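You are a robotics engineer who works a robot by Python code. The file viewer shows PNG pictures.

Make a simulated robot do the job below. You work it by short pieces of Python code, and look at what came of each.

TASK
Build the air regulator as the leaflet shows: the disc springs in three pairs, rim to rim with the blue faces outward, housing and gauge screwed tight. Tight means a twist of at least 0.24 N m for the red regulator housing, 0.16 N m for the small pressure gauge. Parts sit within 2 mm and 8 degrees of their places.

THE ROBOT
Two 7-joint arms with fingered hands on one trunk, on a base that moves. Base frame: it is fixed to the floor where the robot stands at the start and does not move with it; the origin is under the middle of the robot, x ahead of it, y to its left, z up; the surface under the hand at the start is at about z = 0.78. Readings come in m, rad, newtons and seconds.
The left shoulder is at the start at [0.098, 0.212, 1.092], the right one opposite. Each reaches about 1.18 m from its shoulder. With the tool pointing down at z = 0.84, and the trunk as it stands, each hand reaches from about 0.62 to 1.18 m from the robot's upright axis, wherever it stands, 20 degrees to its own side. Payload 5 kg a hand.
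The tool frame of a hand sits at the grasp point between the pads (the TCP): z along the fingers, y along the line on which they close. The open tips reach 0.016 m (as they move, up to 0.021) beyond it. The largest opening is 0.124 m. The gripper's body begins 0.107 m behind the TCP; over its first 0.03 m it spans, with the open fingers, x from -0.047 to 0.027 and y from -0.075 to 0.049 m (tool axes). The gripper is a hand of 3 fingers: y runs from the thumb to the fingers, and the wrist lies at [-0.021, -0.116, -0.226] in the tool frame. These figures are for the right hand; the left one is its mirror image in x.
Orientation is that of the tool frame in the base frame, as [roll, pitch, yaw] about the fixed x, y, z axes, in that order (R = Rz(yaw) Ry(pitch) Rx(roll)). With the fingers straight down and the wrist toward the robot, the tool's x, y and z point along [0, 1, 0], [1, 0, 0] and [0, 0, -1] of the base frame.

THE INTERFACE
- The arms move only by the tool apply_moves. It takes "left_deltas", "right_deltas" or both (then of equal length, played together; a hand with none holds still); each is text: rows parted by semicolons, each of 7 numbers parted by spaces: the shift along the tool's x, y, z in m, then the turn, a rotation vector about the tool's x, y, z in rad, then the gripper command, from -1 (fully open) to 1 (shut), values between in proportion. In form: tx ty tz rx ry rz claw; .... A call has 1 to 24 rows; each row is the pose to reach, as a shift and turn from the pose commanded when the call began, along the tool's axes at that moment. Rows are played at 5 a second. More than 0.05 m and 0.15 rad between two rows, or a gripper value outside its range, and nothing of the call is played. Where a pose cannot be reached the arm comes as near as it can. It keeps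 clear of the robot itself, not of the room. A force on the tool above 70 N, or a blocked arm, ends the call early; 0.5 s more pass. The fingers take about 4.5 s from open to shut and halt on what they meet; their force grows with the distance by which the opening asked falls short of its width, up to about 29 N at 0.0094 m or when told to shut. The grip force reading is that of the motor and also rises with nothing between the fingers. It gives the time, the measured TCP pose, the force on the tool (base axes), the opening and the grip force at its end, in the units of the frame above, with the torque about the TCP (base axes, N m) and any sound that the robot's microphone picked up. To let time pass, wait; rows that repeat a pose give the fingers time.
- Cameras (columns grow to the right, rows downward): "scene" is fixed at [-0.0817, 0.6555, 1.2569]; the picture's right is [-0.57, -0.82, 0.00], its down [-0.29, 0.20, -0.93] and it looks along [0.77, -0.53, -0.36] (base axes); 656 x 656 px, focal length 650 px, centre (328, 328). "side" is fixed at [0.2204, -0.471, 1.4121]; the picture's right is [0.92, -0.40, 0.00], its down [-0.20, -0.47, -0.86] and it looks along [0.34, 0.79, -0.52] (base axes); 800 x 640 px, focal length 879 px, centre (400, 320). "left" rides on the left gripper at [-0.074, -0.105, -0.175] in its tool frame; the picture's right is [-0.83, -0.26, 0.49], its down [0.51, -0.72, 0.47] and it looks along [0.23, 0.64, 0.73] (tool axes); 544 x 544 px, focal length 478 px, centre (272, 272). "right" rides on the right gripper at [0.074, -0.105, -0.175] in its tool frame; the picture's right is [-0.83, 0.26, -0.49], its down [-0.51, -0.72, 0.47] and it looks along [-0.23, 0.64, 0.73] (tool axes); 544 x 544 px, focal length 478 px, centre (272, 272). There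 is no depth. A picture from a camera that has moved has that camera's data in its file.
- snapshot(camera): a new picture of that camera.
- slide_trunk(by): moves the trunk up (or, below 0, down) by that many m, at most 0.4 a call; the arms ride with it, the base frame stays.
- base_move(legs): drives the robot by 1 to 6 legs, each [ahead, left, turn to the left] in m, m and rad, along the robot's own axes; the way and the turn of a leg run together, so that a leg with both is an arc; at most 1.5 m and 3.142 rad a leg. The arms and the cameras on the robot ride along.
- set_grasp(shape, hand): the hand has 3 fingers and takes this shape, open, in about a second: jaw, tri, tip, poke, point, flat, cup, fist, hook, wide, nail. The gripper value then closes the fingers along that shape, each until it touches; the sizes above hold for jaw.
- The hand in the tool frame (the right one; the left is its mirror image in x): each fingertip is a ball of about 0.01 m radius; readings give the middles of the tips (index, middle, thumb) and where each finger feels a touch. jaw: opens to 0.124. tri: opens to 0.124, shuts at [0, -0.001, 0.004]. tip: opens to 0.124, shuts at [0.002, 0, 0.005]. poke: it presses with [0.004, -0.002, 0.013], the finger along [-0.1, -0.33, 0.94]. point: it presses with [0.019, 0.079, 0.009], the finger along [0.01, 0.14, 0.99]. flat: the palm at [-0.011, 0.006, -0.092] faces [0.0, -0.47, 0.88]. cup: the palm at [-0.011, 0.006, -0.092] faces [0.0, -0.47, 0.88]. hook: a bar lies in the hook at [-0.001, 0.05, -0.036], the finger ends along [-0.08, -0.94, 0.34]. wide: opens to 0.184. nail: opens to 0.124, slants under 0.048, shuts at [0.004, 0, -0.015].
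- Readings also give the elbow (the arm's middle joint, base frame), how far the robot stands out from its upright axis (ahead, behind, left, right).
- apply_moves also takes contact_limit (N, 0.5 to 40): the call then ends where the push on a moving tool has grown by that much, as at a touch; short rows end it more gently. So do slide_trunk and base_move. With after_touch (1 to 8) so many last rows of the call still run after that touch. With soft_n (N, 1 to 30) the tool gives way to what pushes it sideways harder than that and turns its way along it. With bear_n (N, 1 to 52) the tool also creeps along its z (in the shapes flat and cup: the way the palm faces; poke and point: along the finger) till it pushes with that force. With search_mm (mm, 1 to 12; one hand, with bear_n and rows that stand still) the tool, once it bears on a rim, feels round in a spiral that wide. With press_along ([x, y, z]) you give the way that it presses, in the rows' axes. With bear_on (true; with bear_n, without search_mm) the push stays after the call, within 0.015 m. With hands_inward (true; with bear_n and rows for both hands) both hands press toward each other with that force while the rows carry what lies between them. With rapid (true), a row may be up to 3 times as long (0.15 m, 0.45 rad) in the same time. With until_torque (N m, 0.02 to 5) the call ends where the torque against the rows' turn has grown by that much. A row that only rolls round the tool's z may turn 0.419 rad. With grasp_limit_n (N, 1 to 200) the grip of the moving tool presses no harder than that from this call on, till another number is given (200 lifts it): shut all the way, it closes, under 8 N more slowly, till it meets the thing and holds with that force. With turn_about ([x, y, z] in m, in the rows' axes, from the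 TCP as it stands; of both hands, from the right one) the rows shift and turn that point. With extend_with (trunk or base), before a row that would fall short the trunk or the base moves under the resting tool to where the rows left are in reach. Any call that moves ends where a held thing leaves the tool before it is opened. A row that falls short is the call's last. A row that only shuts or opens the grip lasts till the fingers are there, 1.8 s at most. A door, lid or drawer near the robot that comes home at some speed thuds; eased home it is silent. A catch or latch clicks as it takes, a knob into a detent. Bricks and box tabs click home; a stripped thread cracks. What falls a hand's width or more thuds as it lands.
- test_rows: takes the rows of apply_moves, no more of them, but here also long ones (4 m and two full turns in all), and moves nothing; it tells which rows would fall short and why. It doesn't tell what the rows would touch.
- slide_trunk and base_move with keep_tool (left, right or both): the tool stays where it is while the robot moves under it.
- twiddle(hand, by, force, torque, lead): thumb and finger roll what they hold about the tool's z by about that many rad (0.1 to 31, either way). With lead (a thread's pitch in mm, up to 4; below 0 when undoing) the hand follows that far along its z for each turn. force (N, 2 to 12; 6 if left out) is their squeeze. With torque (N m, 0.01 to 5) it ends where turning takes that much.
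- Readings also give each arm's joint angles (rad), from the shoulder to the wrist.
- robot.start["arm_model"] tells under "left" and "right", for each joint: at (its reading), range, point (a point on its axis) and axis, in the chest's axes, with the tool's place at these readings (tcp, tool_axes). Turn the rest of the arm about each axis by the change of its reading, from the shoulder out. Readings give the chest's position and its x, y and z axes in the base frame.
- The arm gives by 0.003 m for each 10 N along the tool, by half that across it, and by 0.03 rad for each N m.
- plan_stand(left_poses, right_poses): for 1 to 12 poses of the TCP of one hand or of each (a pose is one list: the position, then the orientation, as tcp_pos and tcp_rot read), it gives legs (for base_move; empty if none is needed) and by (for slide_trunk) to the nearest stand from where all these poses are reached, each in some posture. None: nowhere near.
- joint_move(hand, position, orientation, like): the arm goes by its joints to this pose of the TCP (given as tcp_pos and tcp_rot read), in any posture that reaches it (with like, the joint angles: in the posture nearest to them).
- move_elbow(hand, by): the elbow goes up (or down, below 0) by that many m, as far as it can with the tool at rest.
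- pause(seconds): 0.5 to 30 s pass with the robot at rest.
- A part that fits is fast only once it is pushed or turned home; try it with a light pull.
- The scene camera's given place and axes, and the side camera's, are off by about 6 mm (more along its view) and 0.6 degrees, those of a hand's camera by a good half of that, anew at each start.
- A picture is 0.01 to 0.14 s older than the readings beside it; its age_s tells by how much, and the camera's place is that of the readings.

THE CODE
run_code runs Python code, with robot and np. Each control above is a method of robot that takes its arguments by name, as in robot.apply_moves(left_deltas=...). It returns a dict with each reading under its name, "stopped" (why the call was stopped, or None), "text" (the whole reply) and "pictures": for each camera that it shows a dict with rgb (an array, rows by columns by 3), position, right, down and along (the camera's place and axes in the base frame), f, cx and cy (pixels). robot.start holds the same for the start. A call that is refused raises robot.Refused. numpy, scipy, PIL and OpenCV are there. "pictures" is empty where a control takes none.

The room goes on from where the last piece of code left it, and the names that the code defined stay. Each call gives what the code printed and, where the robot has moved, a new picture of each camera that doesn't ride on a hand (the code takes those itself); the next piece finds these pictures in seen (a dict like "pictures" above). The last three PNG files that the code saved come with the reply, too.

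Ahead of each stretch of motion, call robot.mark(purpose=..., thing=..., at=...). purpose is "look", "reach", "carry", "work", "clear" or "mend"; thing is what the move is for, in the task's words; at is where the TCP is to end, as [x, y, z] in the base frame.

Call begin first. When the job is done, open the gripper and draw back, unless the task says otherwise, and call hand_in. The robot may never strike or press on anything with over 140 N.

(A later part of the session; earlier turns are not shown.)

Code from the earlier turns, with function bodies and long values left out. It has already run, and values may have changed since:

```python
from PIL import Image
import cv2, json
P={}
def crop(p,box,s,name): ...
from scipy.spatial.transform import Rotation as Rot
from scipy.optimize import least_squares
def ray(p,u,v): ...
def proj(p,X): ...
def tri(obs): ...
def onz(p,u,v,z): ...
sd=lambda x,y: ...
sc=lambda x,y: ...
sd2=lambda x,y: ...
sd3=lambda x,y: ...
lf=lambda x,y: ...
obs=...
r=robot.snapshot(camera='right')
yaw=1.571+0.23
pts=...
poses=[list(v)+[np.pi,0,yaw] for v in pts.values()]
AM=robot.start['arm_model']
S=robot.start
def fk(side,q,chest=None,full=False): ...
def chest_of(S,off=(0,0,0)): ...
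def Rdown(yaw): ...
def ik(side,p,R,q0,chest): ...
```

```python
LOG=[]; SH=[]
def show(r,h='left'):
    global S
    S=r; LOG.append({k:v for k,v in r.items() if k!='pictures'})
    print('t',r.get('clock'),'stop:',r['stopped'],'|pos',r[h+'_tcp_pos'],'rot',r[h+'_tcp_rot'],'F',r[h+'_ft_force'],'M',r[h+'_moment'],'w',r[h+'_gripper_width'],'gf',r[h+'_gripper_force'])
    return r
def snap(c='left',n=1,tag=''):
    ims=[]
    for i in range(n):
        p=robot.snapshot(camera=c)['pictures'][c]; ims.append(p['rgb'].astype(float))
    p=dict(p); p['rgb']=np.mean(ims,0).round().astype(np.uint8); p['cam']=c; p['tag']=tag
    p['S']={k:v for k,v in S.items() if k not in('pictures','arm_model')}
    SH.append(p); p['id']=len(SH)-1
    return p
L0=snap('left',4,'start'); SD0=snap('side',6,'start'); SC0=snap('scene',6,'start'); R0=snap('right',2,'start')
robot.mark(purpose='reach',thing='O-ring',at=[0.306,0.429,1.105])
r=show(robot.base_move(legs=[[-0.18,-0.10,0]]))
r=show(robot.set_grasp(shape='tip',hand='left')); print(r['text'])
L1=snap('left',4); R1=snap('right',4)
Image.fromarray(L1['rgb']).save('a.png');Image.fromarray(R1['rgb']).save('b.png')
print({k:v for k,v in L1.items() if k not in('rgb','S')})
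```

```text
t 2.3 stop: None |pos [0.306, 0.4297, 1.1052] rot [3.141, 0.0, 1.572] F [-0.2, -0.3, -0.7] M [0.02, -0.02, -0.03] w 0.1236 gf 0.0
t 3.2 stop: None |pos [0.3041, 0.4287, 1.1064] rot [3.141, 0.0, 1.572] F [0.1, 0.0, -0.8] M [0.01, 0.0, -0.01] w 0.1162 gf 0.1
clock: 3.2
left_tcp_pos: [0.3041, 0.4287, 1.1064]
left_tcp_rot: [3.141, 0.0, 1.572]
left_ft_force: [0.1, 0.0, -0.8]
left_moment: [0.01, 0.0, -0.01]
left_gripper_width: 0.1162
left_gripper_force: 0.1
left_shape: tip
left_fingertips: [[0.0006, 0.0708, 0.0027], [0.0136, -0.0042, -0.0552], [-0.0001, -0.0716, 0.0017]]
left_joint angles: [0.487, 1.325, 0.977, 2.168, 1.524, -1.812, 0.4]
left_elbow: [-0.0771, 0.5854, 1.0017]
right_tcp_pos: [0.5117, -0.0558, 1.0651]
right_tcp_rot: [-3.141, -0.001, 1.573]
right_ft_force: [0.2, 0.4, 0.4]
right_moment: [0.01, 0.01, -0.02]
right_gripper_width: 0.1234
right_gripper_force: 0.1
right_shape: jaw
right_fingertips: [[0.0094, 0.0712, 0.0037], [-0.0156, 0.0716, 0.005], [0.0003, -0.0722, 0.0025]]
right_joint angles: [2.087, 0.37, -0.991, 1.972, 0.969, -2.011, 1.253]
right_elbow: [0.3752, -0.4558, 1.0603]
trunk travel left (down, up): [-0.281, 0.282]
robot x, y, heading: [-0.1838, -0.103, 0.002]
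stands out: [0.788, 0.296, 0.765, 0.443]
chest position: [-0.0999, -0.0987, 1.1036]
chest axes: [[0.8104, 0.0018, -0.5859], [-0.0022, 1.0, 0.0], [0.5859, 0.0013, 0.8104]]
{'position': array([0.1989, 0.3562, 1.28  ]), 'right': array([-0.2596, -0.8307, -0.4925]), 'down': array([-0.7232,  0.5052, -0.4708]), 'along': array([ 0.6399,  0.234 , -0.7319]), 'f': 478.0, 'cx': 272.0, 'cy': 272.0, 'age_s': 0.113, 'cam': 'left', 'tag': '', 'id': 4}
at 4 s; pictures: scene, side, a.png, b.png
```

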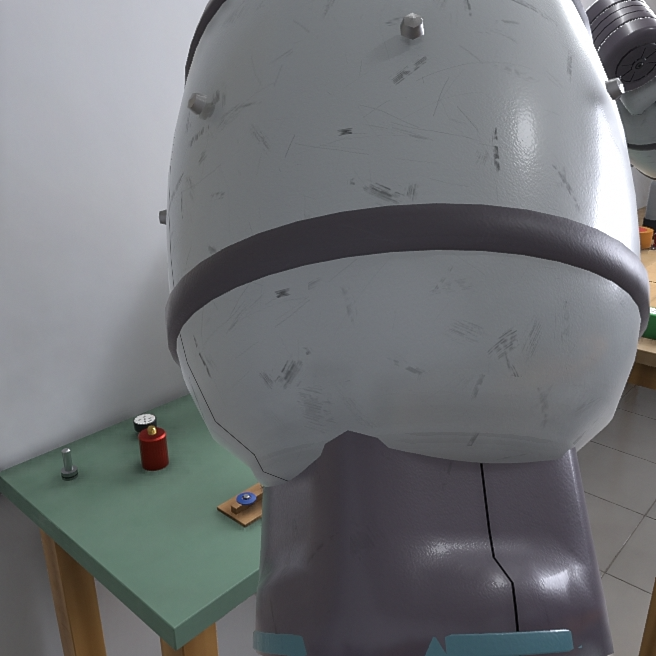

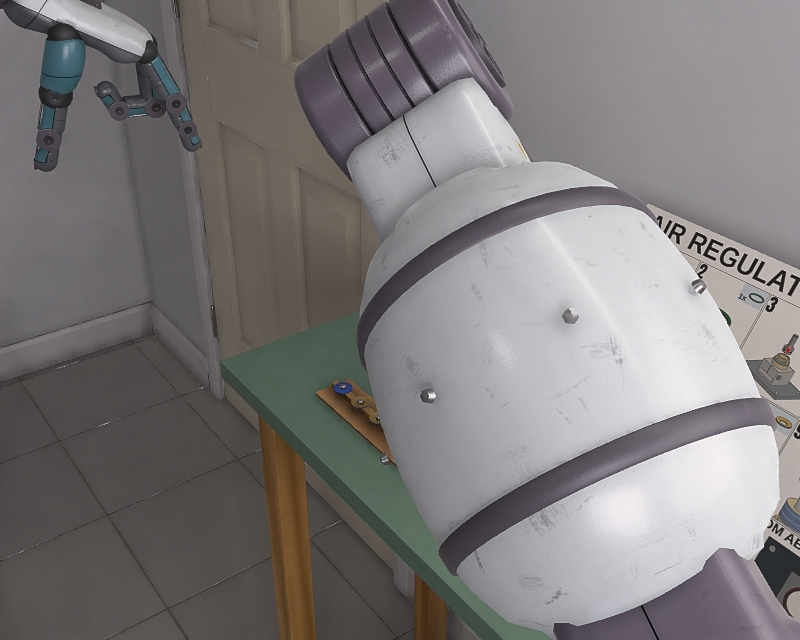

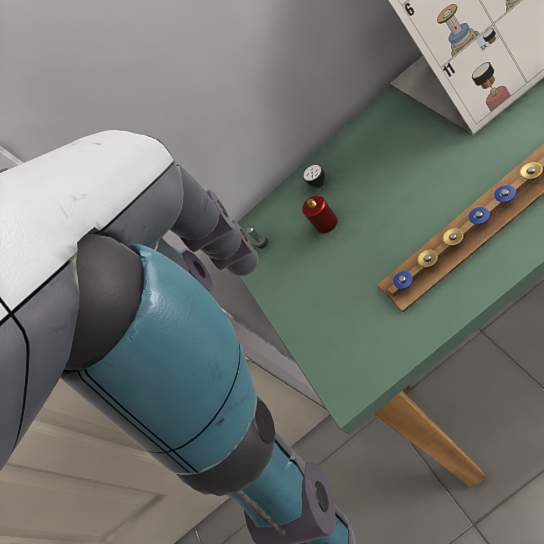

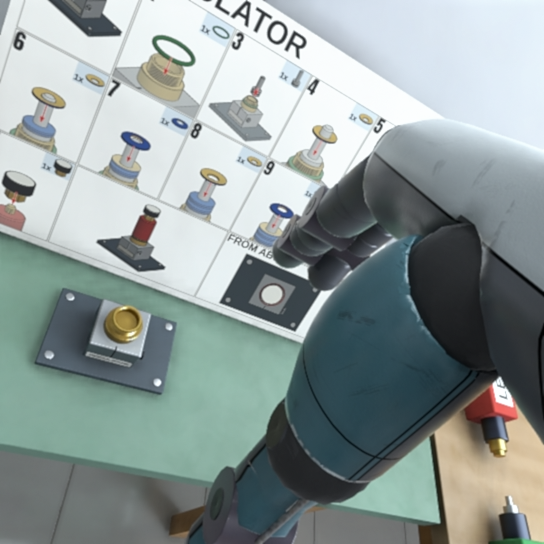

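```python
for uv in [(432,440),(440,522),(443,543),(510,520)]: print(onz(R1,*uv,0.78))
sc1=seen['scene']
for uv in [(640,345),(656,350),(645,320),(645,245)]: print(onz(sc1,*uv,0.78))
print(onz(sc1,652,600,0.3))
crop(R1,(0,0,400,280),3,'a.png')
crop(sc1,(556,150,656,656),2,'b.png')
ch=chest_of(S)
def segdist(a,b,c,d):
    s=np.linspace(0,1,40)[:,None]
    A=a+(b-a)*s;B=c+(d-c)*s
    return np.linalg.norm(A[:,None]-B[None],axis=2).min()
qr=np.array(S['right_joint angles'])
for p,y in [([0.30,-0.45,1.06],1.57),([0.35,-0.62,1.06],1.4),([0.36,-0.3,0.92],1.57),([0.33,-0.3,0.95],1.9),([0.35,-0.4,0.95],1.57),([0.40,-0.55,0.98],1.4),([0.33,-0.45,0.97],1.57)]:
    q=qr.copy()
    for s in np.linspace(0,1,8):
        q,e=ik('right',np.array(S['right_tcp_pos'])*(1-s)+s*np.array(p),Rdown(1.572*(1-s)+s*y),q,ch)
    tp,_,J=fk('right',q,ch,True)
    cam=SD0['position'];nk=np.array([0.618,0,0.85])
    print(p,y,q.round(2),round(e,3),'elbow',J[3].round(2),'wrist',J[5].round(2),'LOS',[round(segdist(cam,nk,a,b),2) for a,b in[(J[3],J[5]),(J[5],tp)]])
```

```text
[ 0.7069 -0.412   0.78  ]
[ 0.612  -0.4308  0.78  ]
[ 0.5908 -0.4366  0.78  ]
[ 0.6589 -0.5515  0.78  ]
[ 0.5312 -0.4983  0.78  ]
[ 0.4999 -0.4999  0.78  ]
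[ 0.6047 -0.6382  0.78  ]
[ 0.9852 -1.2741  0.78  ]
[ 0.3841 -0.4416  0.3   ]
[0.3, -0.45, 1.06] 1.57 [ 1.25  1.23  0.17  2.48  1.46 -1.93  0.86] 0.001 elbow [ 0.04 -0.76  0.99] wrist [ 0.18 -0.47  1.29] LOS [np.float64(0.11), np.float64(0.11)]
[0.35, -0.62, 1.06] 1.4 [ 1.84  1.81 -0.8   2.2   1.52 -1.34  0.63] 0.0 elbow [-0.16 -0.78  1.15] wrist [ 0.23 -0.62  1.29] LOS [np.float64(0.2), np.float64(0.2)]
[0.36, -0.3, 0.92] 1.57 [ 1.66  1.06 -0.78  2.51  1.06 -1.77  1.19] 0.174 elbow [ 0.15 -0.72  0.98] wrist [ 0.27 -0.32  1.15] LOS [np.float64(0.11), np.float64(0.11)]
[0.33, -0.3, 0.95] 1.9 [ 1.6   1.15 -0.61  2.51  1.29 -1.6   0.85] 0.224 elbow [ 0.11 -0.74  1.  ] wrist [ 0.25 -0.36  1.18] LOS [np.float64(0.11), np.float64(0.11)]
[0.35, -0.4, 0.95] 1.57 [ 1.63  1.44 -0.7   2.51  1.23 -1.47  1.03] 0.06 elbow [ 0.   -0.78  1.07] wrist [ 0.24 -0.42  1.18] LOS [np.float64(0.14), np.float64(0.14)]
[0.4, -0.55, 0.98] 1.4 [ 1.67  1.65 -0.78  2.28  1.3  -1.31  0.85] 0.0 elbow [-0.08 -0.79  1.12] wrist [ 0.28 -0.55  1.21] LOS [np.float64(0.19), np.float64(0.19)]
[0.33, -0.45, 0.97] 1.57 [ 1.68  1.66 -0.75  2.51  1.34 -1.31  0.92] 0.005 elbow [-0.09 -0.79  1.12] wrist [ 0.21 -0.47  1.2 ] LOS [np.float64(0.16), np.float64(0.16)]
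at 4 s; pictures: a.png, b.png
```

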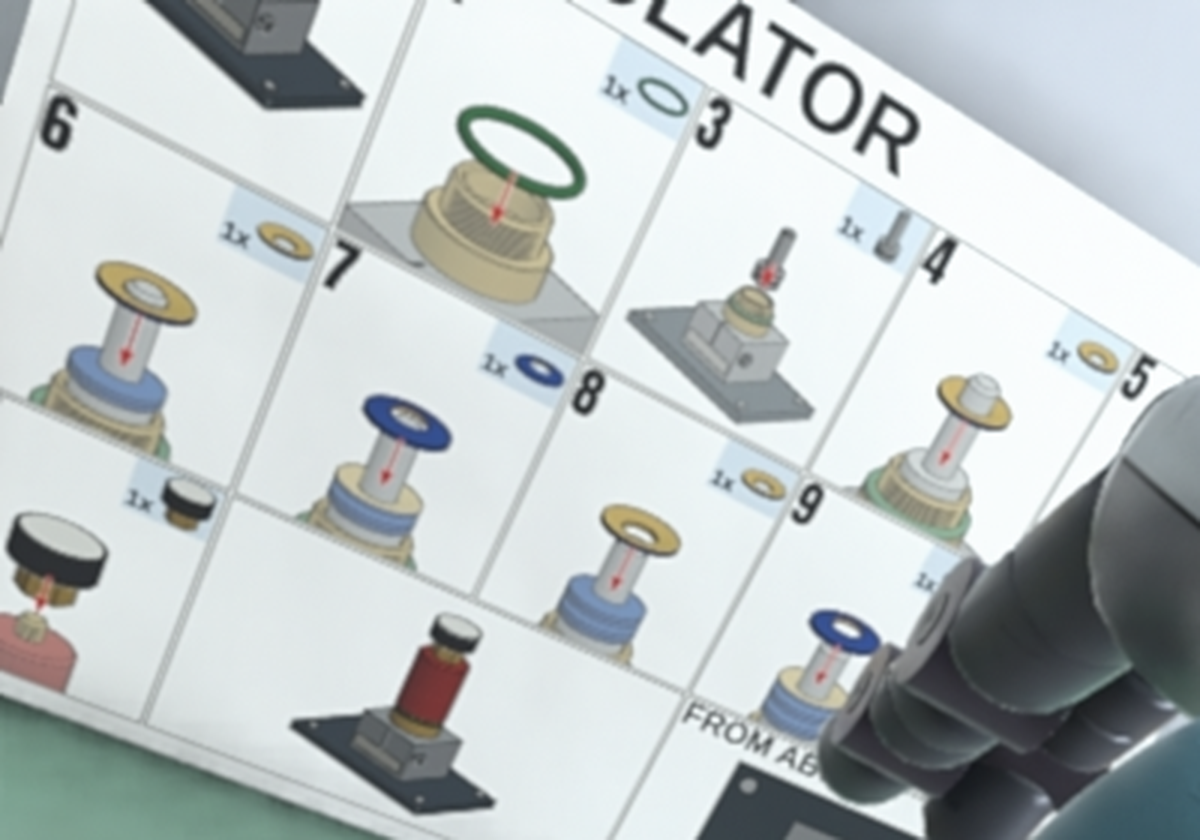

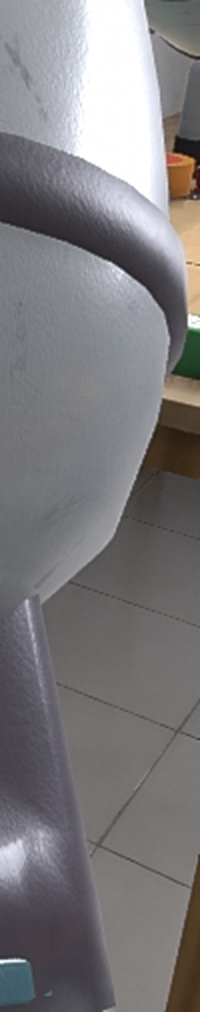

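```python
CAMOFF={'left':np.array([-0.074,-0.105,-0.175]),'right':np.array([0.074,-0.105,-0.175])}
def camR(p): 
    M=np.array([p['right'],p['down'],p['along']]).T
    u,_,v=np.linalg.svd(M);return u@v
for p in [L0,L1,R0,R1]:
    h=p['cam'];Rt=Rot.from_euler('xyz',p['S'][h+'_tcp_rot']).as_matrix()
    print(p['position']-Rt@CAMOFF[h],p['S'][h+'_tcp_pos']);print((Rt.T@camR(p)).T)
CMD={'left':dict(p=np.array([0.3040,0.4300,1.1052]),R=Rdown(1.573),g=-1.0),'right':dict(p=np.array([0.5113,-0.0550,1.0648]),R=Rdown(1.573),g=-1.0)}
def gval(w): return float(np.clip(1-2*w/0.124,-1,1))
def rows_txt(h,poses):
    c=CMD[h];out=[]
    for p,R,g in poses:
        t=c['R'].T@(p-c['p']);rv=Rot.from_matrix(c['R'].T@R).as_rotvec()
        out.append(' '.join('%.5f'%v for v in [*t,*rv,g]))
    return '; '.join(out)
def path(h,way,R=None,g=None,n=None,vmax=0.042,blend=0.04,gspan=(0,1),rspan=(0,1)):
    c=CMD[h];W=[c['p']]+[np.array(w,float) for w in way]
    R=c['R'] if R is None else R; g=c['g'] if g is None else g
    pts=[W[0]]
    for i in range(1,len(W)-1):
        a,b,d=W[i-1],W[i],W[i+1];la=np.linalg.norm(a-b);ld=np.linalg.norm(d-b)
        A=b+(a-b)/la*min(blend,la/2);D=b+(d-b)/ld*min(blend,ld/2)
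        for s in np.linspace(0,1,12): pts.append((1-s)**2*A+2*s*(1-s)*b+s*s*D)
    pts.append(W[-1]);pts=np.array(pts)
    L=np.r_[0,np.cumsum(np.linalg.norm(np.diff(pts,axis=0),axis=1))]
    rv=Rot.from_matrix(c['R'].T@R).as_rotvec()
    if n is None: n=int(max(2,np.ceil(1.5*L[-1]/vmax),np.ceil(1.5*np.linalg.norm(rv)/0.13/(rspan[1]-rspan[0])),np.ceil(np.sqrt(L[-1]/0.0025))))
    n=min(n,24);out=[]
    sm=lambda t:(lambda t:3*t*t-2*t**3)(np.clip(t,0,1))
    for k in range(1,n+1):
        t=k/n;s=sm(t)
        p=np.array([np.interp(s*L[-1],L,pts[:,j]) for j in range(3)])
        sr=sm((t-rspan[0])/(rspan[1]-rspan[0]));sg=np.clip((t-gspan[0])/(gspan[1]-gspan[0]),0,1)
        out.append((p,c['R']@Rot.from_rotvec(rv*sr).as_matrix(),c['g']+(g-c['g'])*sg))
    return out
def play(left=None,right=None,**kw):
    a={}
    if left: a['left_deltas']=rows_txt('left',left)
    if right: a['right_deltas']=rows_txt('right',right)
    r=robot.apply_moves(**a,**kw)
    for h,ps in(('left',left),('right',right)):
        if ps: CMD[h]=dict(p=ps[-1][0].copy(),R=ps[-1][1].copy(),g=ps[-1][2])
    show(r); print('   cmd',CMD['left']['p'],'tips',r['left_fingertips'][0],r['left_fingertips'][2], {k:v for k,v in r.items() if k not in robot.start and k!='text'})
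    return r
pl=path('left',[[0.51,0.18,0.94]],Rdown(1.76),gval(0.055),n=18)
pr=path('right',[[0.47,-0.3,0.99],[0.40,-0.52,0.97]],Rdown(1.45),n=18,blend=0.1)
print(robot.test_rows(left_deltas=rows_txt('left',pl),right_deltas=rows_txt('right',pr))['text'])
tp=[(np.array(p),Rdown(y),0) for p,y in [([0.51,0.18,0.94],1.76),([0.561,0.132,0.80],1.76),([0.561,0.132,0.87],1.76),([0.618,0,0.87],1.76),([0.618,0,0.83],1.76),([0.618,0,0.95],1.76),([0.6,0.25,0.9],1.76),([0.7,0.52,0.81],1.76),([0.507,0.364,0.80],1.76),([0.618,0,0.88],1.76)]]
print(robot.test_rows(left_deltas=rows_txt('left',tp))['text'])
```

```text
[0.4861 0.5287 1.1051] [0.4855, 0.5288, 1.1051]
[[-0.83   -0.2622  0.4924]
 [ 0.5075 -0.7213  0.4714]
 [ 0.2315  0.6411  0.7317]]
[0.3039 0.4303 1.1051] [0.3041, 0.4287, 1.1064]
[[-0.8304 -0.2609  0.4924]
 [ 0.5061 -0.7229  0.4704]
 [ 0.2332  0.6398  0.7323]]
[0.6924 0.0432 1.0642] [0.6914, 0.0426, 1.0663]
[[-0.8299  0.2603 -0.4935]
 [-0.5069 -0.7214  0.4718]
 [-0.2332  0.6417  0.7307]]
[ 0.5126 -0.0546  1.0634] [0.5117, -0.0558, 1.0651]
[[-0.829   0.2611 -0.4945]
 [-0.5083 -0.7206  0.4716]
 [-0.2332  0.6423  0.7301]]
every row is in reach
left fingertips at the last pose, as now bent (base frame): [[0.58, 0.193, 0.938], [0.504, 0.191, 0.998], [0.44, 0.166, 0.939]]
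right fingertips at the last pose, as now bent (base frame): [[0.473, -0.52, 0.967], [0.471, -0.544, 0.966], [0.33, -0.511, 0.969]]
left hand would fall short: row 6 (row 6: the arm would meet the other arm; short by 0.056 m and 0.0 rad; another posture of the arm reaches the last pose; with extend_with the robot looks for a place from which the rows are in reach)
left fingertips at the last pose, as now bent (base frame): [[0.688, 0.013, 0.878], [0.612, 0.011, 0.938], [0.548, -0.014, 0.879]]
at 7 s; pictures: scene, side
```

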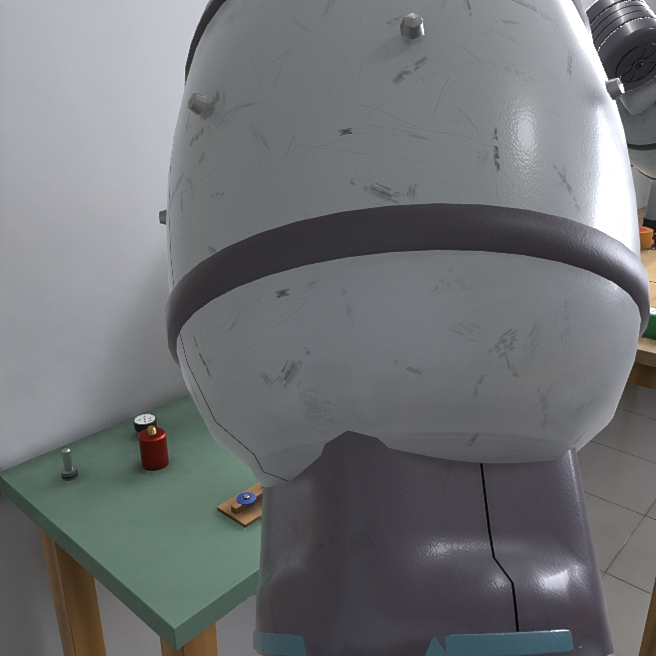

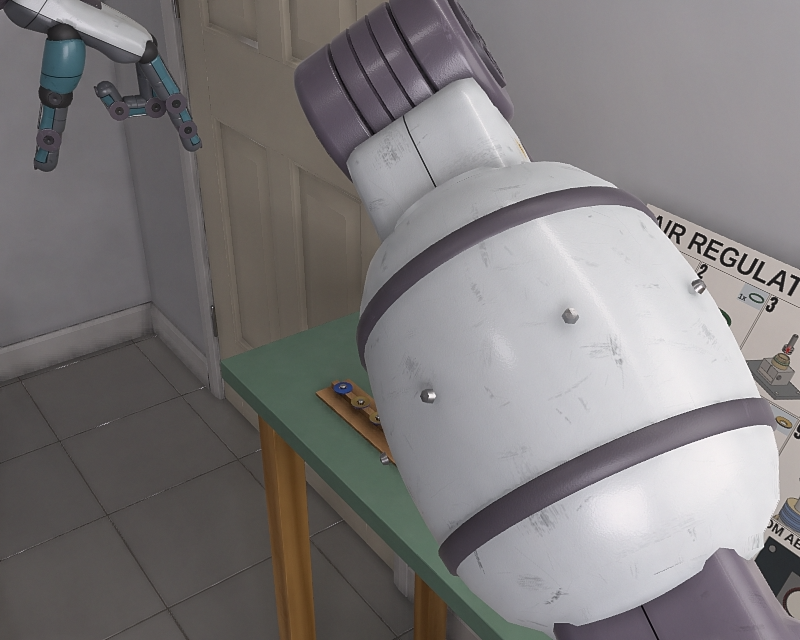

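```python
robot.mark(purpose='reach',thing='O-ring',at=[0.561,0.132,0.80])
r=play(left=pl,right=pr); print(r['text'])
RC_nom=Rdown(np.pi/2).T@camR(L0)
def tcp_from_cam(p):
    Rt=camR(p)@RC_nom.T
    return p['position']-Rt@CAMOFF['left'],Rt
def look(n=4,tag='',name='a.png',s=2):
    p=snap('left',n,tag);t,Rt=tcp_from_cam(p)
    print('pic',p['id'],'tcp(cam)',t,Rot.from_matrix(Rt).as_euler('xyz'))
    if name: crop(p,(0,0,544,544),s,name)
    return p
L2=look()
```

```text
t 10.9 stop: None |pos [0.5091, 0.1792, 0.9409] rot [-3.138, 0.002, 1.762] F [0.2, -0.4, -0.6] M [-0.01, -0.01, 0.01] w 0.0551 gf 0.0
   cmd [0.51 0.18 0.94] tips [0.0003, 0.0357, 0.005] [-0.0004, -0.0379, 0.0038] {"left joints allow a turn about the tool's z of": [4.014, -1.92], "right joints allow a turn about the tool's z of": [0.873, -3.665]}
clock: 10.9
left_tcp_pos: [0.5091, 0.1792, 0.9409]
left_tcp_rot: [-3.138, 0.002, 1.762]
left_ft_force: [0.2, -0.4, -0.6]
left_moment: [-0.01, -0.01, 0.01]
left_gripper_width: 0.0551
left_gripper_force: 0.0
left_shape: tip
left_fingertips: [[0.0003, 0.0357, 0.005], [0.0127, -0.0039, -0.0561], [-0.0004, -0.0379, 0.0038]]
left_joint angles: [-0.056, 2.152, 0.686, 2.192, 1.223, -1.056, 1.412]
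left_elbow: [0.1139, 0.5029, 1.2918]
right_tcp_pos: [0.4012, -0.5203, 0.9701]
right_tcp_rot: [3.14, -0.001, 1.455]
right_ft_force: [0.3, 0.0, 0.4]
right_moment: [0.0, 0.01, -0.01]
right_gripper_width: 0.1234
right_gripper_force: 0.1
right_shape: jaw
right_fingertips: [[0.0094, 0.0712, 0.0037], [-0.0156, 0.0716, 0.005], [0.0003, -0.0722, 0.0025]]
right_joint angles: [1.998, 1.607, -1.105, 2.314, 1.278, -1.326, 0.86]
right_elbow: [-0.0645, -0.7926, 1.1023]
left joints allow a turn about the tool's z of: [4.014, -1.92]
right joints allow a turn about the tool's z of: [0.873, -3.665]
trunk travel left (down, up): [-0.281, 0.282]
robot x, y, heading: [-0.1838, -0.103, 0.002]
stands out: [0.759, 0.296, 0.694, 0.773]
chest position: [-0.0999, -0.0986, 1.1038]
chest axes: [[0.8105, 0.0018, -0.5858], [-0.0022, 1.0, -0.0001], [0.5858, 0.0014, 0.8105]]
pic 6 tcp(cam) [0.5088 0.1797 0.9393] [-3.1366  0.0019  1.7606]
at 11 s; pictures: scene, side, a.png
```

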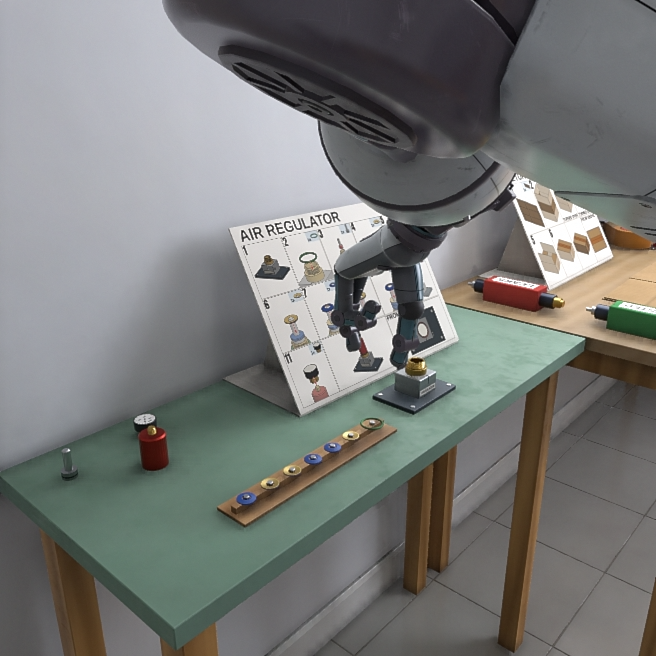

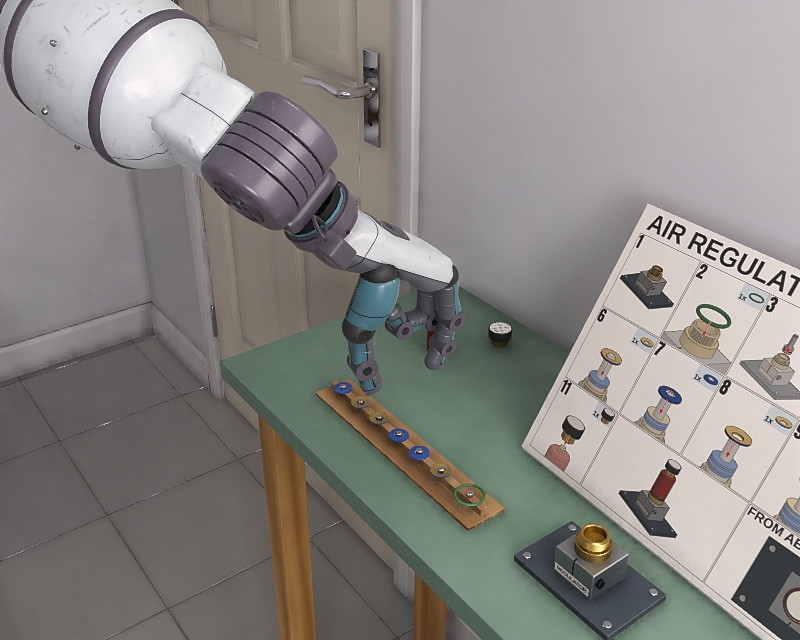

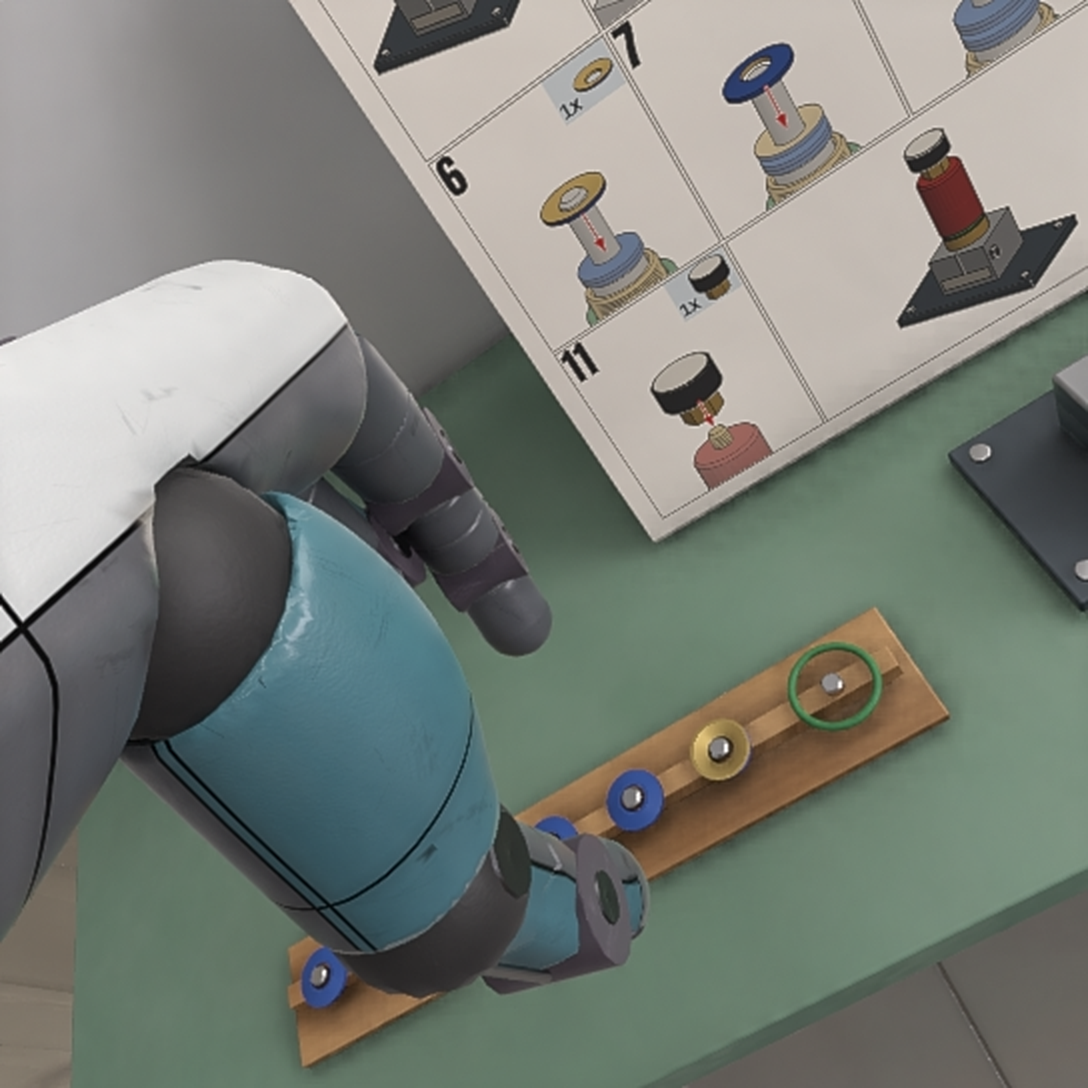

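```python
SD2=snap('side',6); SC2=snap('scene',6)
print(tri([(L1,531.5,170.5),(L2,718/2,747/2)]))
print(tri([(L1,504.5,193),(L2,631/2,797/2)]))
print(tri([(L1,402.5,279),(L2,319/2,975/2)]))
print(tri([(L1,403,310),(L2,306/2,1064/2)]))
print(tri([(L1,472.5,133),(L2,655/2,541/2)]))
for z in (0.795,0.80): print(onz(L2,835/2,686/2,z))
def tiles(items,name='a.png',half=16,s=10,cols=4):
    # items: (pic,(u,v),label,[extra pts])
    rows=(len(items)+cols-1)//cols;W=2*half*s
    out=np.zeros((rows*W,cols*W,3),np.uint8)
    for i,it in enumerate(items):
        p,(u,v),lab=it[:3];u0=int(round(u))-half;v0=int(round(v))-half
        im=np.array(Image.fromarray(p['rgb']).crop((u0,v0,u0+2*half,v0+2*half)).resize((W,W),Image.BICUBIC))
        ex=it[3] if len(it)>3 else [(u,v)]
        for a,b in ex: cv2.circle(im,(int((a-u0)*s),int((b-v0)*s)),1,(255,0,0),-1)
        cv2.putText(im,f'{lab} {u0},{v0}',(3,14),0,0.5,(255,255,0),1)
        out[i//cols*W:(i//cols+1)*W,i%cols*W:(i%cols+1)*W]=im
    Image.fromarray(out).save(name)
def tips_w(p,h='left'):
    Sx=p['S'];Rt=Rot.from_euler('xyz',Sx[h+'_tcp_rot']).as_matrix()
    return np.array(Sx[h+'_tcp_pos'])+np.array(Sx[h+'_fingertips'])@Rt.T
it=[]
for p,h,k in [(SD2,'left',0),(SD2,'left',2),(SC2,'left',0),(SC2,'left',2),(SD0,'left',0),(SD0,'left',2),(SC0,'right',0),(SC0,'right',2)]:
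    it.append((p,proj(p,tips_w(p,h)[k]),f'{p["cam"]}{k}'))
tiles(it,half=20,s=8)
it=[]
for p,h,k in [(L0,'left',0),(L1,'left',0),(L2,'left',0),(L2,'left',2),(L0,'left',1),(R0,'right',0)]:
    it.append((p,proj(p,tips_w(p,h)[k]),f'{p["cam"]}{k}'))
tiles(it,'b.png',half=36,s=6,cols=3)
```

```text
(array([0.5566, 0.18  , 0.7902]), [array([-1.6, -1. ]), array([1.9, 2.2])])
(array([0.5484, 0.2175, 0.7896]), [array([-1.3, -0.9]), array([1.5, 1.9])])
(array([0.5141, 0.365 , 0.7902]), [array([-1.1, -0.9]), array([1.2, 1.7])])
(array([0.4855, 0.3827, 0.7759]), [array([-1. , -0.8]), array([1.1, 1.5])])
(array([0.665 , 0.1922, 0.7769]), [array([-0.3, -0.3]), array([0.4, 0.6])])
[0.5654 0.1335 0.795 ]
[0.5631 0.1328 0.8   ]
at 11 s; pictures: a.png, b.png
```

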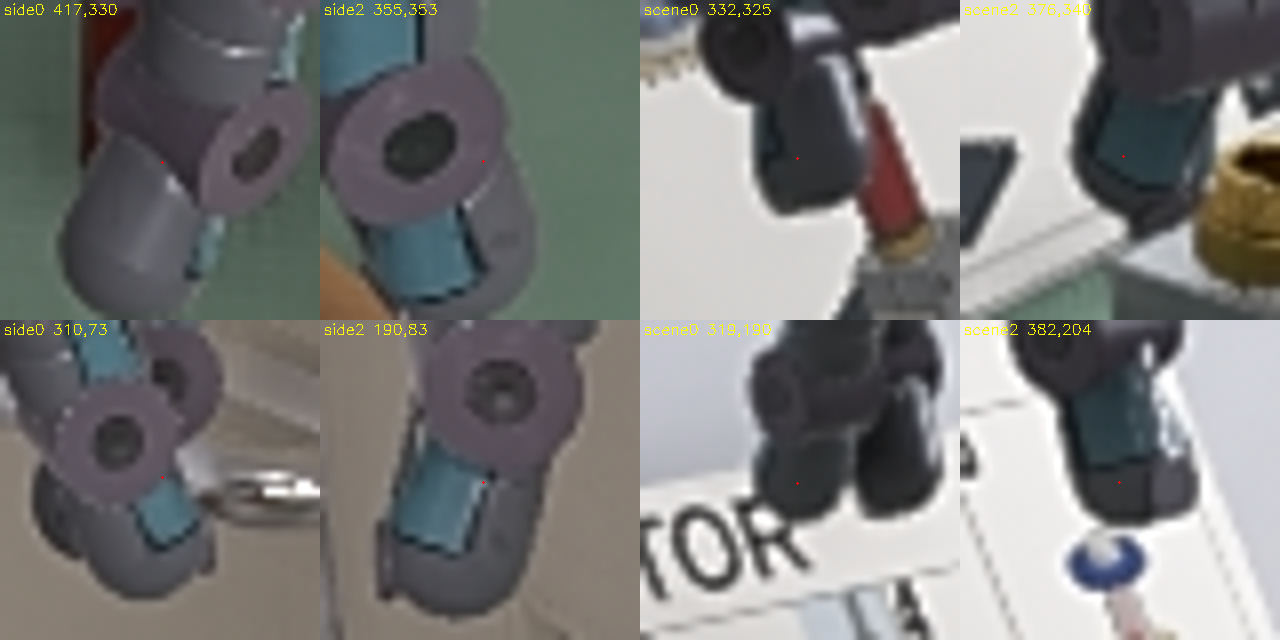

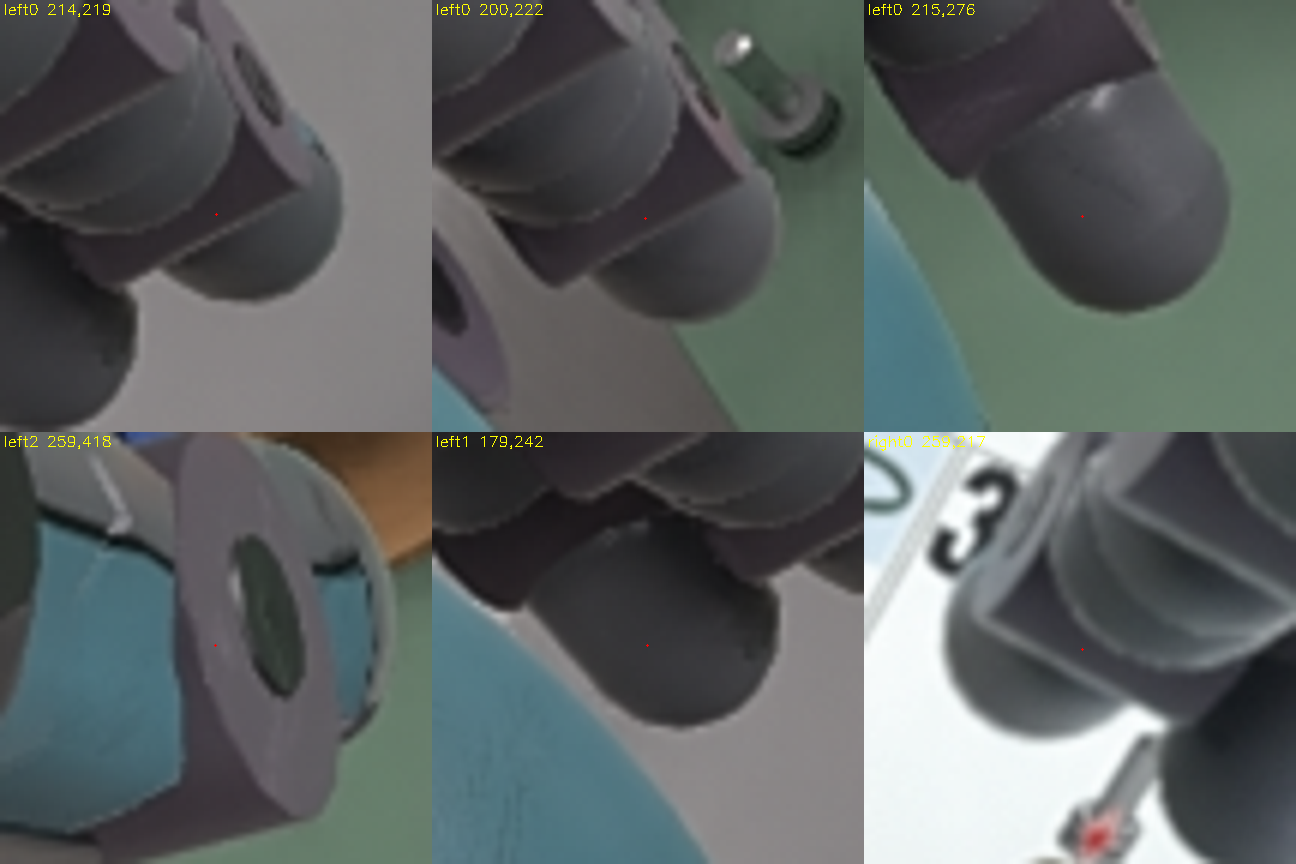

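```python
CAL={c:np.zeros(6) for c in ['left','right','side','scene']}
PE={}
def cam(p,cal=None,pe=None):
    c=(CAL[p['cam']] if cal is None else cal);R=camR(p);o=np.array(p['position'],float)
    o=o+R@c[:3];R=R@Rot.from_rotvec(c[3:]).as_matrix()
    e=PE.get(p['id']) if pe is None else pe
    if e is not None:
        o=o+e[:3];R=Rot.from_rotvec(e[3:]).as_matrix()@R
    return dict(position=o,right=R[:,0],down=R[:,1],along=R[:,2],f=p['f'],cx=p['cx'],cy=p['cy'])
PT=[]  # (pic,name,u,v,sigma)
for k,o in obs.items():
    for c,uv in o.items(): PT.append(({'side':SD0,'scene':SC0,'left':L0}[c],k,*uv,0.6))
PT=[x for x in PT if not(x[0] is SC0 and x[1] in('stemtop','nipple','gauge'))]
PT+=[(SC0,'stemtop',40+206/8,395+436/8,.6),(SC0,'nipple',40+893/8,395+257/8,.6),(SC0,'gauge',40+838/8,395+192/8,.4)]
PT+=[(L1,'p1',531.5,170.5,1),(L2,'p1',359,373.5,.6),(L1,'p2',504.5,193,1),(L2,'p2',315.5,398.5,.6),(L1,'p6',402.5,279,1),(L2,'p6',159,487.5,.6),(L2,'p0',416,342,.6),
(L1,'boardFL',403,310,1),(L2,'boardFL',153,532,1),(L2,'boardFR',474.5,358,.6),(L1,'leaf',472.5,133,1),(L2,'leaf',327.5,270.5,1),(SD0,'leaf',522,449,1),(SC0,'leaf',300,416,1),
(L2,'bolt_BL',490.5,226,.5),(L1,'stemtop',200+(733-432)/6,222+48/6,.5),(L1,'gauge',313,173,1),(L1,'nipple',311.5,202,1),
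(R1,'bolt_BL',70.5,297.5,1),(R1,'bolt_FL',48,355,1),(R1,'bolt_FR',157.5,382.5,1),(R1,'neck',124,321,1)]
TIP=[ # (pic, hand, finger, u, v, sigma)
(L2,'left',0,258.2,310.2,.5),(L1,'left',0,200+(779-432-98)/6,222+(322-98)/6,.6),(L0,'left',0,214+(343-98)/6,219+(301-98)/6,.6),(L0,'left',1,179+(779-432-98)/6,242+(728-432-97)/6,.6),
(SD2,'left',0,417+132/8,330+246/8,.7),(SD0,'left',0,310+142/8,73+(540-320)/8,.7),(SD0,'left',2,190+(457-320)/8,83+(553-320)/8,.7),(SC2,'left',0,332+(815-640)/8,325+156/8,.7),(SC2,'left',2,376+(1128-960)/8,340+155/8,.8),(R0,'right',0,259+(1040-864)/6,217+(642-432)/6,.7)]
POSEPIC={SD2['id']:L2,SC2['id']:L2,SD0['id']:L0,SC0['id']:L0}
def tipw(p,h,k):
    if h=='left':
        q=p if p['cam']=='left' else POSEPIC[p['id']]
        t,Rt=tcp_from_cam(q)
    else:
        Rt=Rot.from_euler('xyz',p['S']['right_tcp_rot']).as_matrix();t=p['position']-Rt@CAMOFF['right']
    return t+Rt@np.array(p['S'][h+'_fingertips'][k])
class Prm:
    def __init__(s): s.i={};s.x=[];s.sig=[];s.mu=[]
    def add(s,k,v,sig=1.0,mu=None):
        v=np.atleast_1d(v).astype(float);s.i[k]=slice(len(s.x),len(s.x)+len(v));s.x+=list(v)
        s.sig+=list(np.broadcast_to(sig,v.shape));s.mu+=list(v if mu is None else np.broadcast_to(mu,v.shape))
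X3={}
def BA0():
    pr=Prm()
    for c in CAL: pr.add(c,CAL[c],[.003]*3+[.005]*3 if c in('left','right') else [.006,.006,.012]+[.01]*3,0)
    pics={x[0]['id']:x[0] for x in PT+TIP}
    for i,p in pics.items():
        if p['cam'] in('left','right'): pr.add(i,PE.get(i,np.zeros(6)),[.0003]*3+[.0005]*3,0)
    for k in set(x[1] for x in PT): pr.add(k,tri([(cam(x[0]),x[2],x[3]) for x in PT if x[1]==k])[0])
    def f(x):
        C={i:cam(p,x[pr.i[p['cam']]],x[pr.i[i]] if i in pr.i else None) for i,p in pics.items()}
        r=[(proj(C[p['id']],x[pr.i[k]])-[u,v])/s for p,k,u,v,s in PT]+[(proj(C[p['id']],tipw(p,h,k))-[u,v])/s for p,h,k,u,v,s in TIP]
        return np.r_[np.ravel(r),(x-pr.mu)/pr.sig]
    s=least_squares(f,pr.x,x_scale=0.001,loss='soft_l1',f_scale=2)
    sd=np.sqrt(np.diag(np.linalg.inv(s.jac.T@s.jac)))
    for k,sl in pr.i.items():
        (CAL if k in CAL else PE if isinstance(k,int) else X3)[k]=s.x[sl]
    for k in sorted(pr.i,key=str): print(k,s.x[pr.i[k]],sd[pr.i[k]])
    for o,r in zip(PT+TIP,s.fun[:2*len(PT+TIP)].reshape(-1,2)):
        if np.abs(r).max()>1.3: print('res',o[0]['id'],o[1:3],r)
BA0()
```

```text
0 [ 0.0001 -0.0003 -0.0001  0.      0.0001 -0.0001] [0.0003 0.0003 0.0003 0.0005 0.0005 0.0005]
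3 [-0.  0. -0.  0.  0.  0.] [0.0003 0.0003 0.0003 0.0005 0.0005 0.0005]
4 [-0.      0.0002  0.0001 -0.     -0.0003 -0.    ] [0.0003 0.0003 0.0003 0.0005 0.0005 0.0005]
5 [ 0. -0.  0. -0. -0. -0.] [0.0003 0.0003 0.0003 0.0005 0.0005 0.0005]
6 [-0.0001  0.0001  0.      0.      0.0002  0.0001] [0.0003 0.0003 0.0003 0.0005 0.0005 0.0005]
boardFL [0.4816 0.3846 0.783 ] [0.0009 0.001  0.0009]
boardFR [0.5467 0.1036 0.7819] [0.0008 0.0007 0.0011]
bolt_BL [0.6404 0.0585 0.7873] [0.001  0.0007 0.0013]
bolt_FL [0.5798 0.0449 0.787 ] [0.001  0.0009 0.0013]
bolt_FR [ 0.6031 -0.0547  0.7868] [0.0011 0.0009 0.0015]
gauge [0.7488 0.4015 0.8028] [0.0013 0.001  0.0014]
leaf [0.6639 0.1948 0.7799] [0.0013 0.001  0.0016]
left [-0.0007  0.0023 -0.007   0.0037 -0.0077 -0.0015] [0.0007 0.0008 0.0012 0.0027 0.0024 0.002 ]
neck [0.6214 0.0028 0.8362] [0.0011 0.0009 0.0013]
nipple [0.6674 0.4189 0.8331] [0.0011 0.0009 0.0012]
p0 [0.5645 0.1362 0.7964] [0.0008 0.0007 0.0011]
p1 [0.5542 0.1822 0.7959] [0.0008 0.0007 0.001 ]
p2 [0.5454 0.2192 0.7963] [0.0007 0.0007 0.001 ]
p3 [0.5365 0.2555 0.7969] [0.0009 0.0009 0.001 ]
p4 [0.5278 0.2927 0.7967] [0.0009 0.0009 0.001 ]
p5 [0.5194 0.3297 0.7967] [0.001 0.001 0.001]
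p6 [0.5106 0.3673 0.797 ] [0.0008 0.0009 0.0009]
right [ 0.0017  0.0006  0.0018 -0.0001  0.0036  0.0009] [0.0012 0.0012 0.0023 0.0037 0.0039 0.0039]
scene [-0.0033  0.0013  0.0105 -0.001   0.002   0.0066] [0.003  0.0031 0.0023 0.0038 0.0034 0.003 ]
side [-0.0009 -0.005   0.0016  0.0047  0.0049 -0.0009] [0.0031 0.0035 0.0022 0.0036 0.0032 0.0019]
stemtop [0.7013 0.5196 0.8178] [0.0014 0.0011 0.0015]
res 4 ('leaf', 472.5) [0.692 1.36 ]
res 1 ('leaf', 522) [ 0.9166 -1.4933]
res 5 ('neck', 124) [ 2.1226 -0.83  ]
res 4 ('left', 0) [-0.9845  1.918 ]
res 8 ('left', 2) [ 2.194  -0.2506]
at 11 s; pictures: none, as the robot has not moved
```

```python
YAW=1.80
r=play(left=path('left',[[0.555,0.143,0.87],[0.5645,0.136,0.835]],Rdown(YAW),gval(0.046)))
L3=look(); SD3=snap('side',6); SC3=snap('scene',6); POSEPIC[SD3['id']]=L3; POSEPIC[SC3['id']]=L3
crop(SD3,(410,410,530,540),8,'b.png'); crop(SC3,(330,360,420,450),10,'c.png')
```

```text
t 13.0 stop: None |pos [0.5646, 0.1354, 0.836] rot [-3.137, 0.001, 1.803] F [0.4, 0.4, 0.0] M [-0.03, 0.0, -0.02] w 0.0477 gf 0.0
   cmd [0.5645 0.136  0.835 ] tips [-0.0007, 0.0333, 0.0053] [0.0003, -0.0344, 0.0039] {"left joints allow a turn about the tool's z of": [0.698, -1.745]}
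pic 9 tcp(cam) [0.5641 0.1357 0.8354] [-3.1365  0.0007  1.8027]
at 13 s; pictures: scene, side, a.png, b.png, c.png
```

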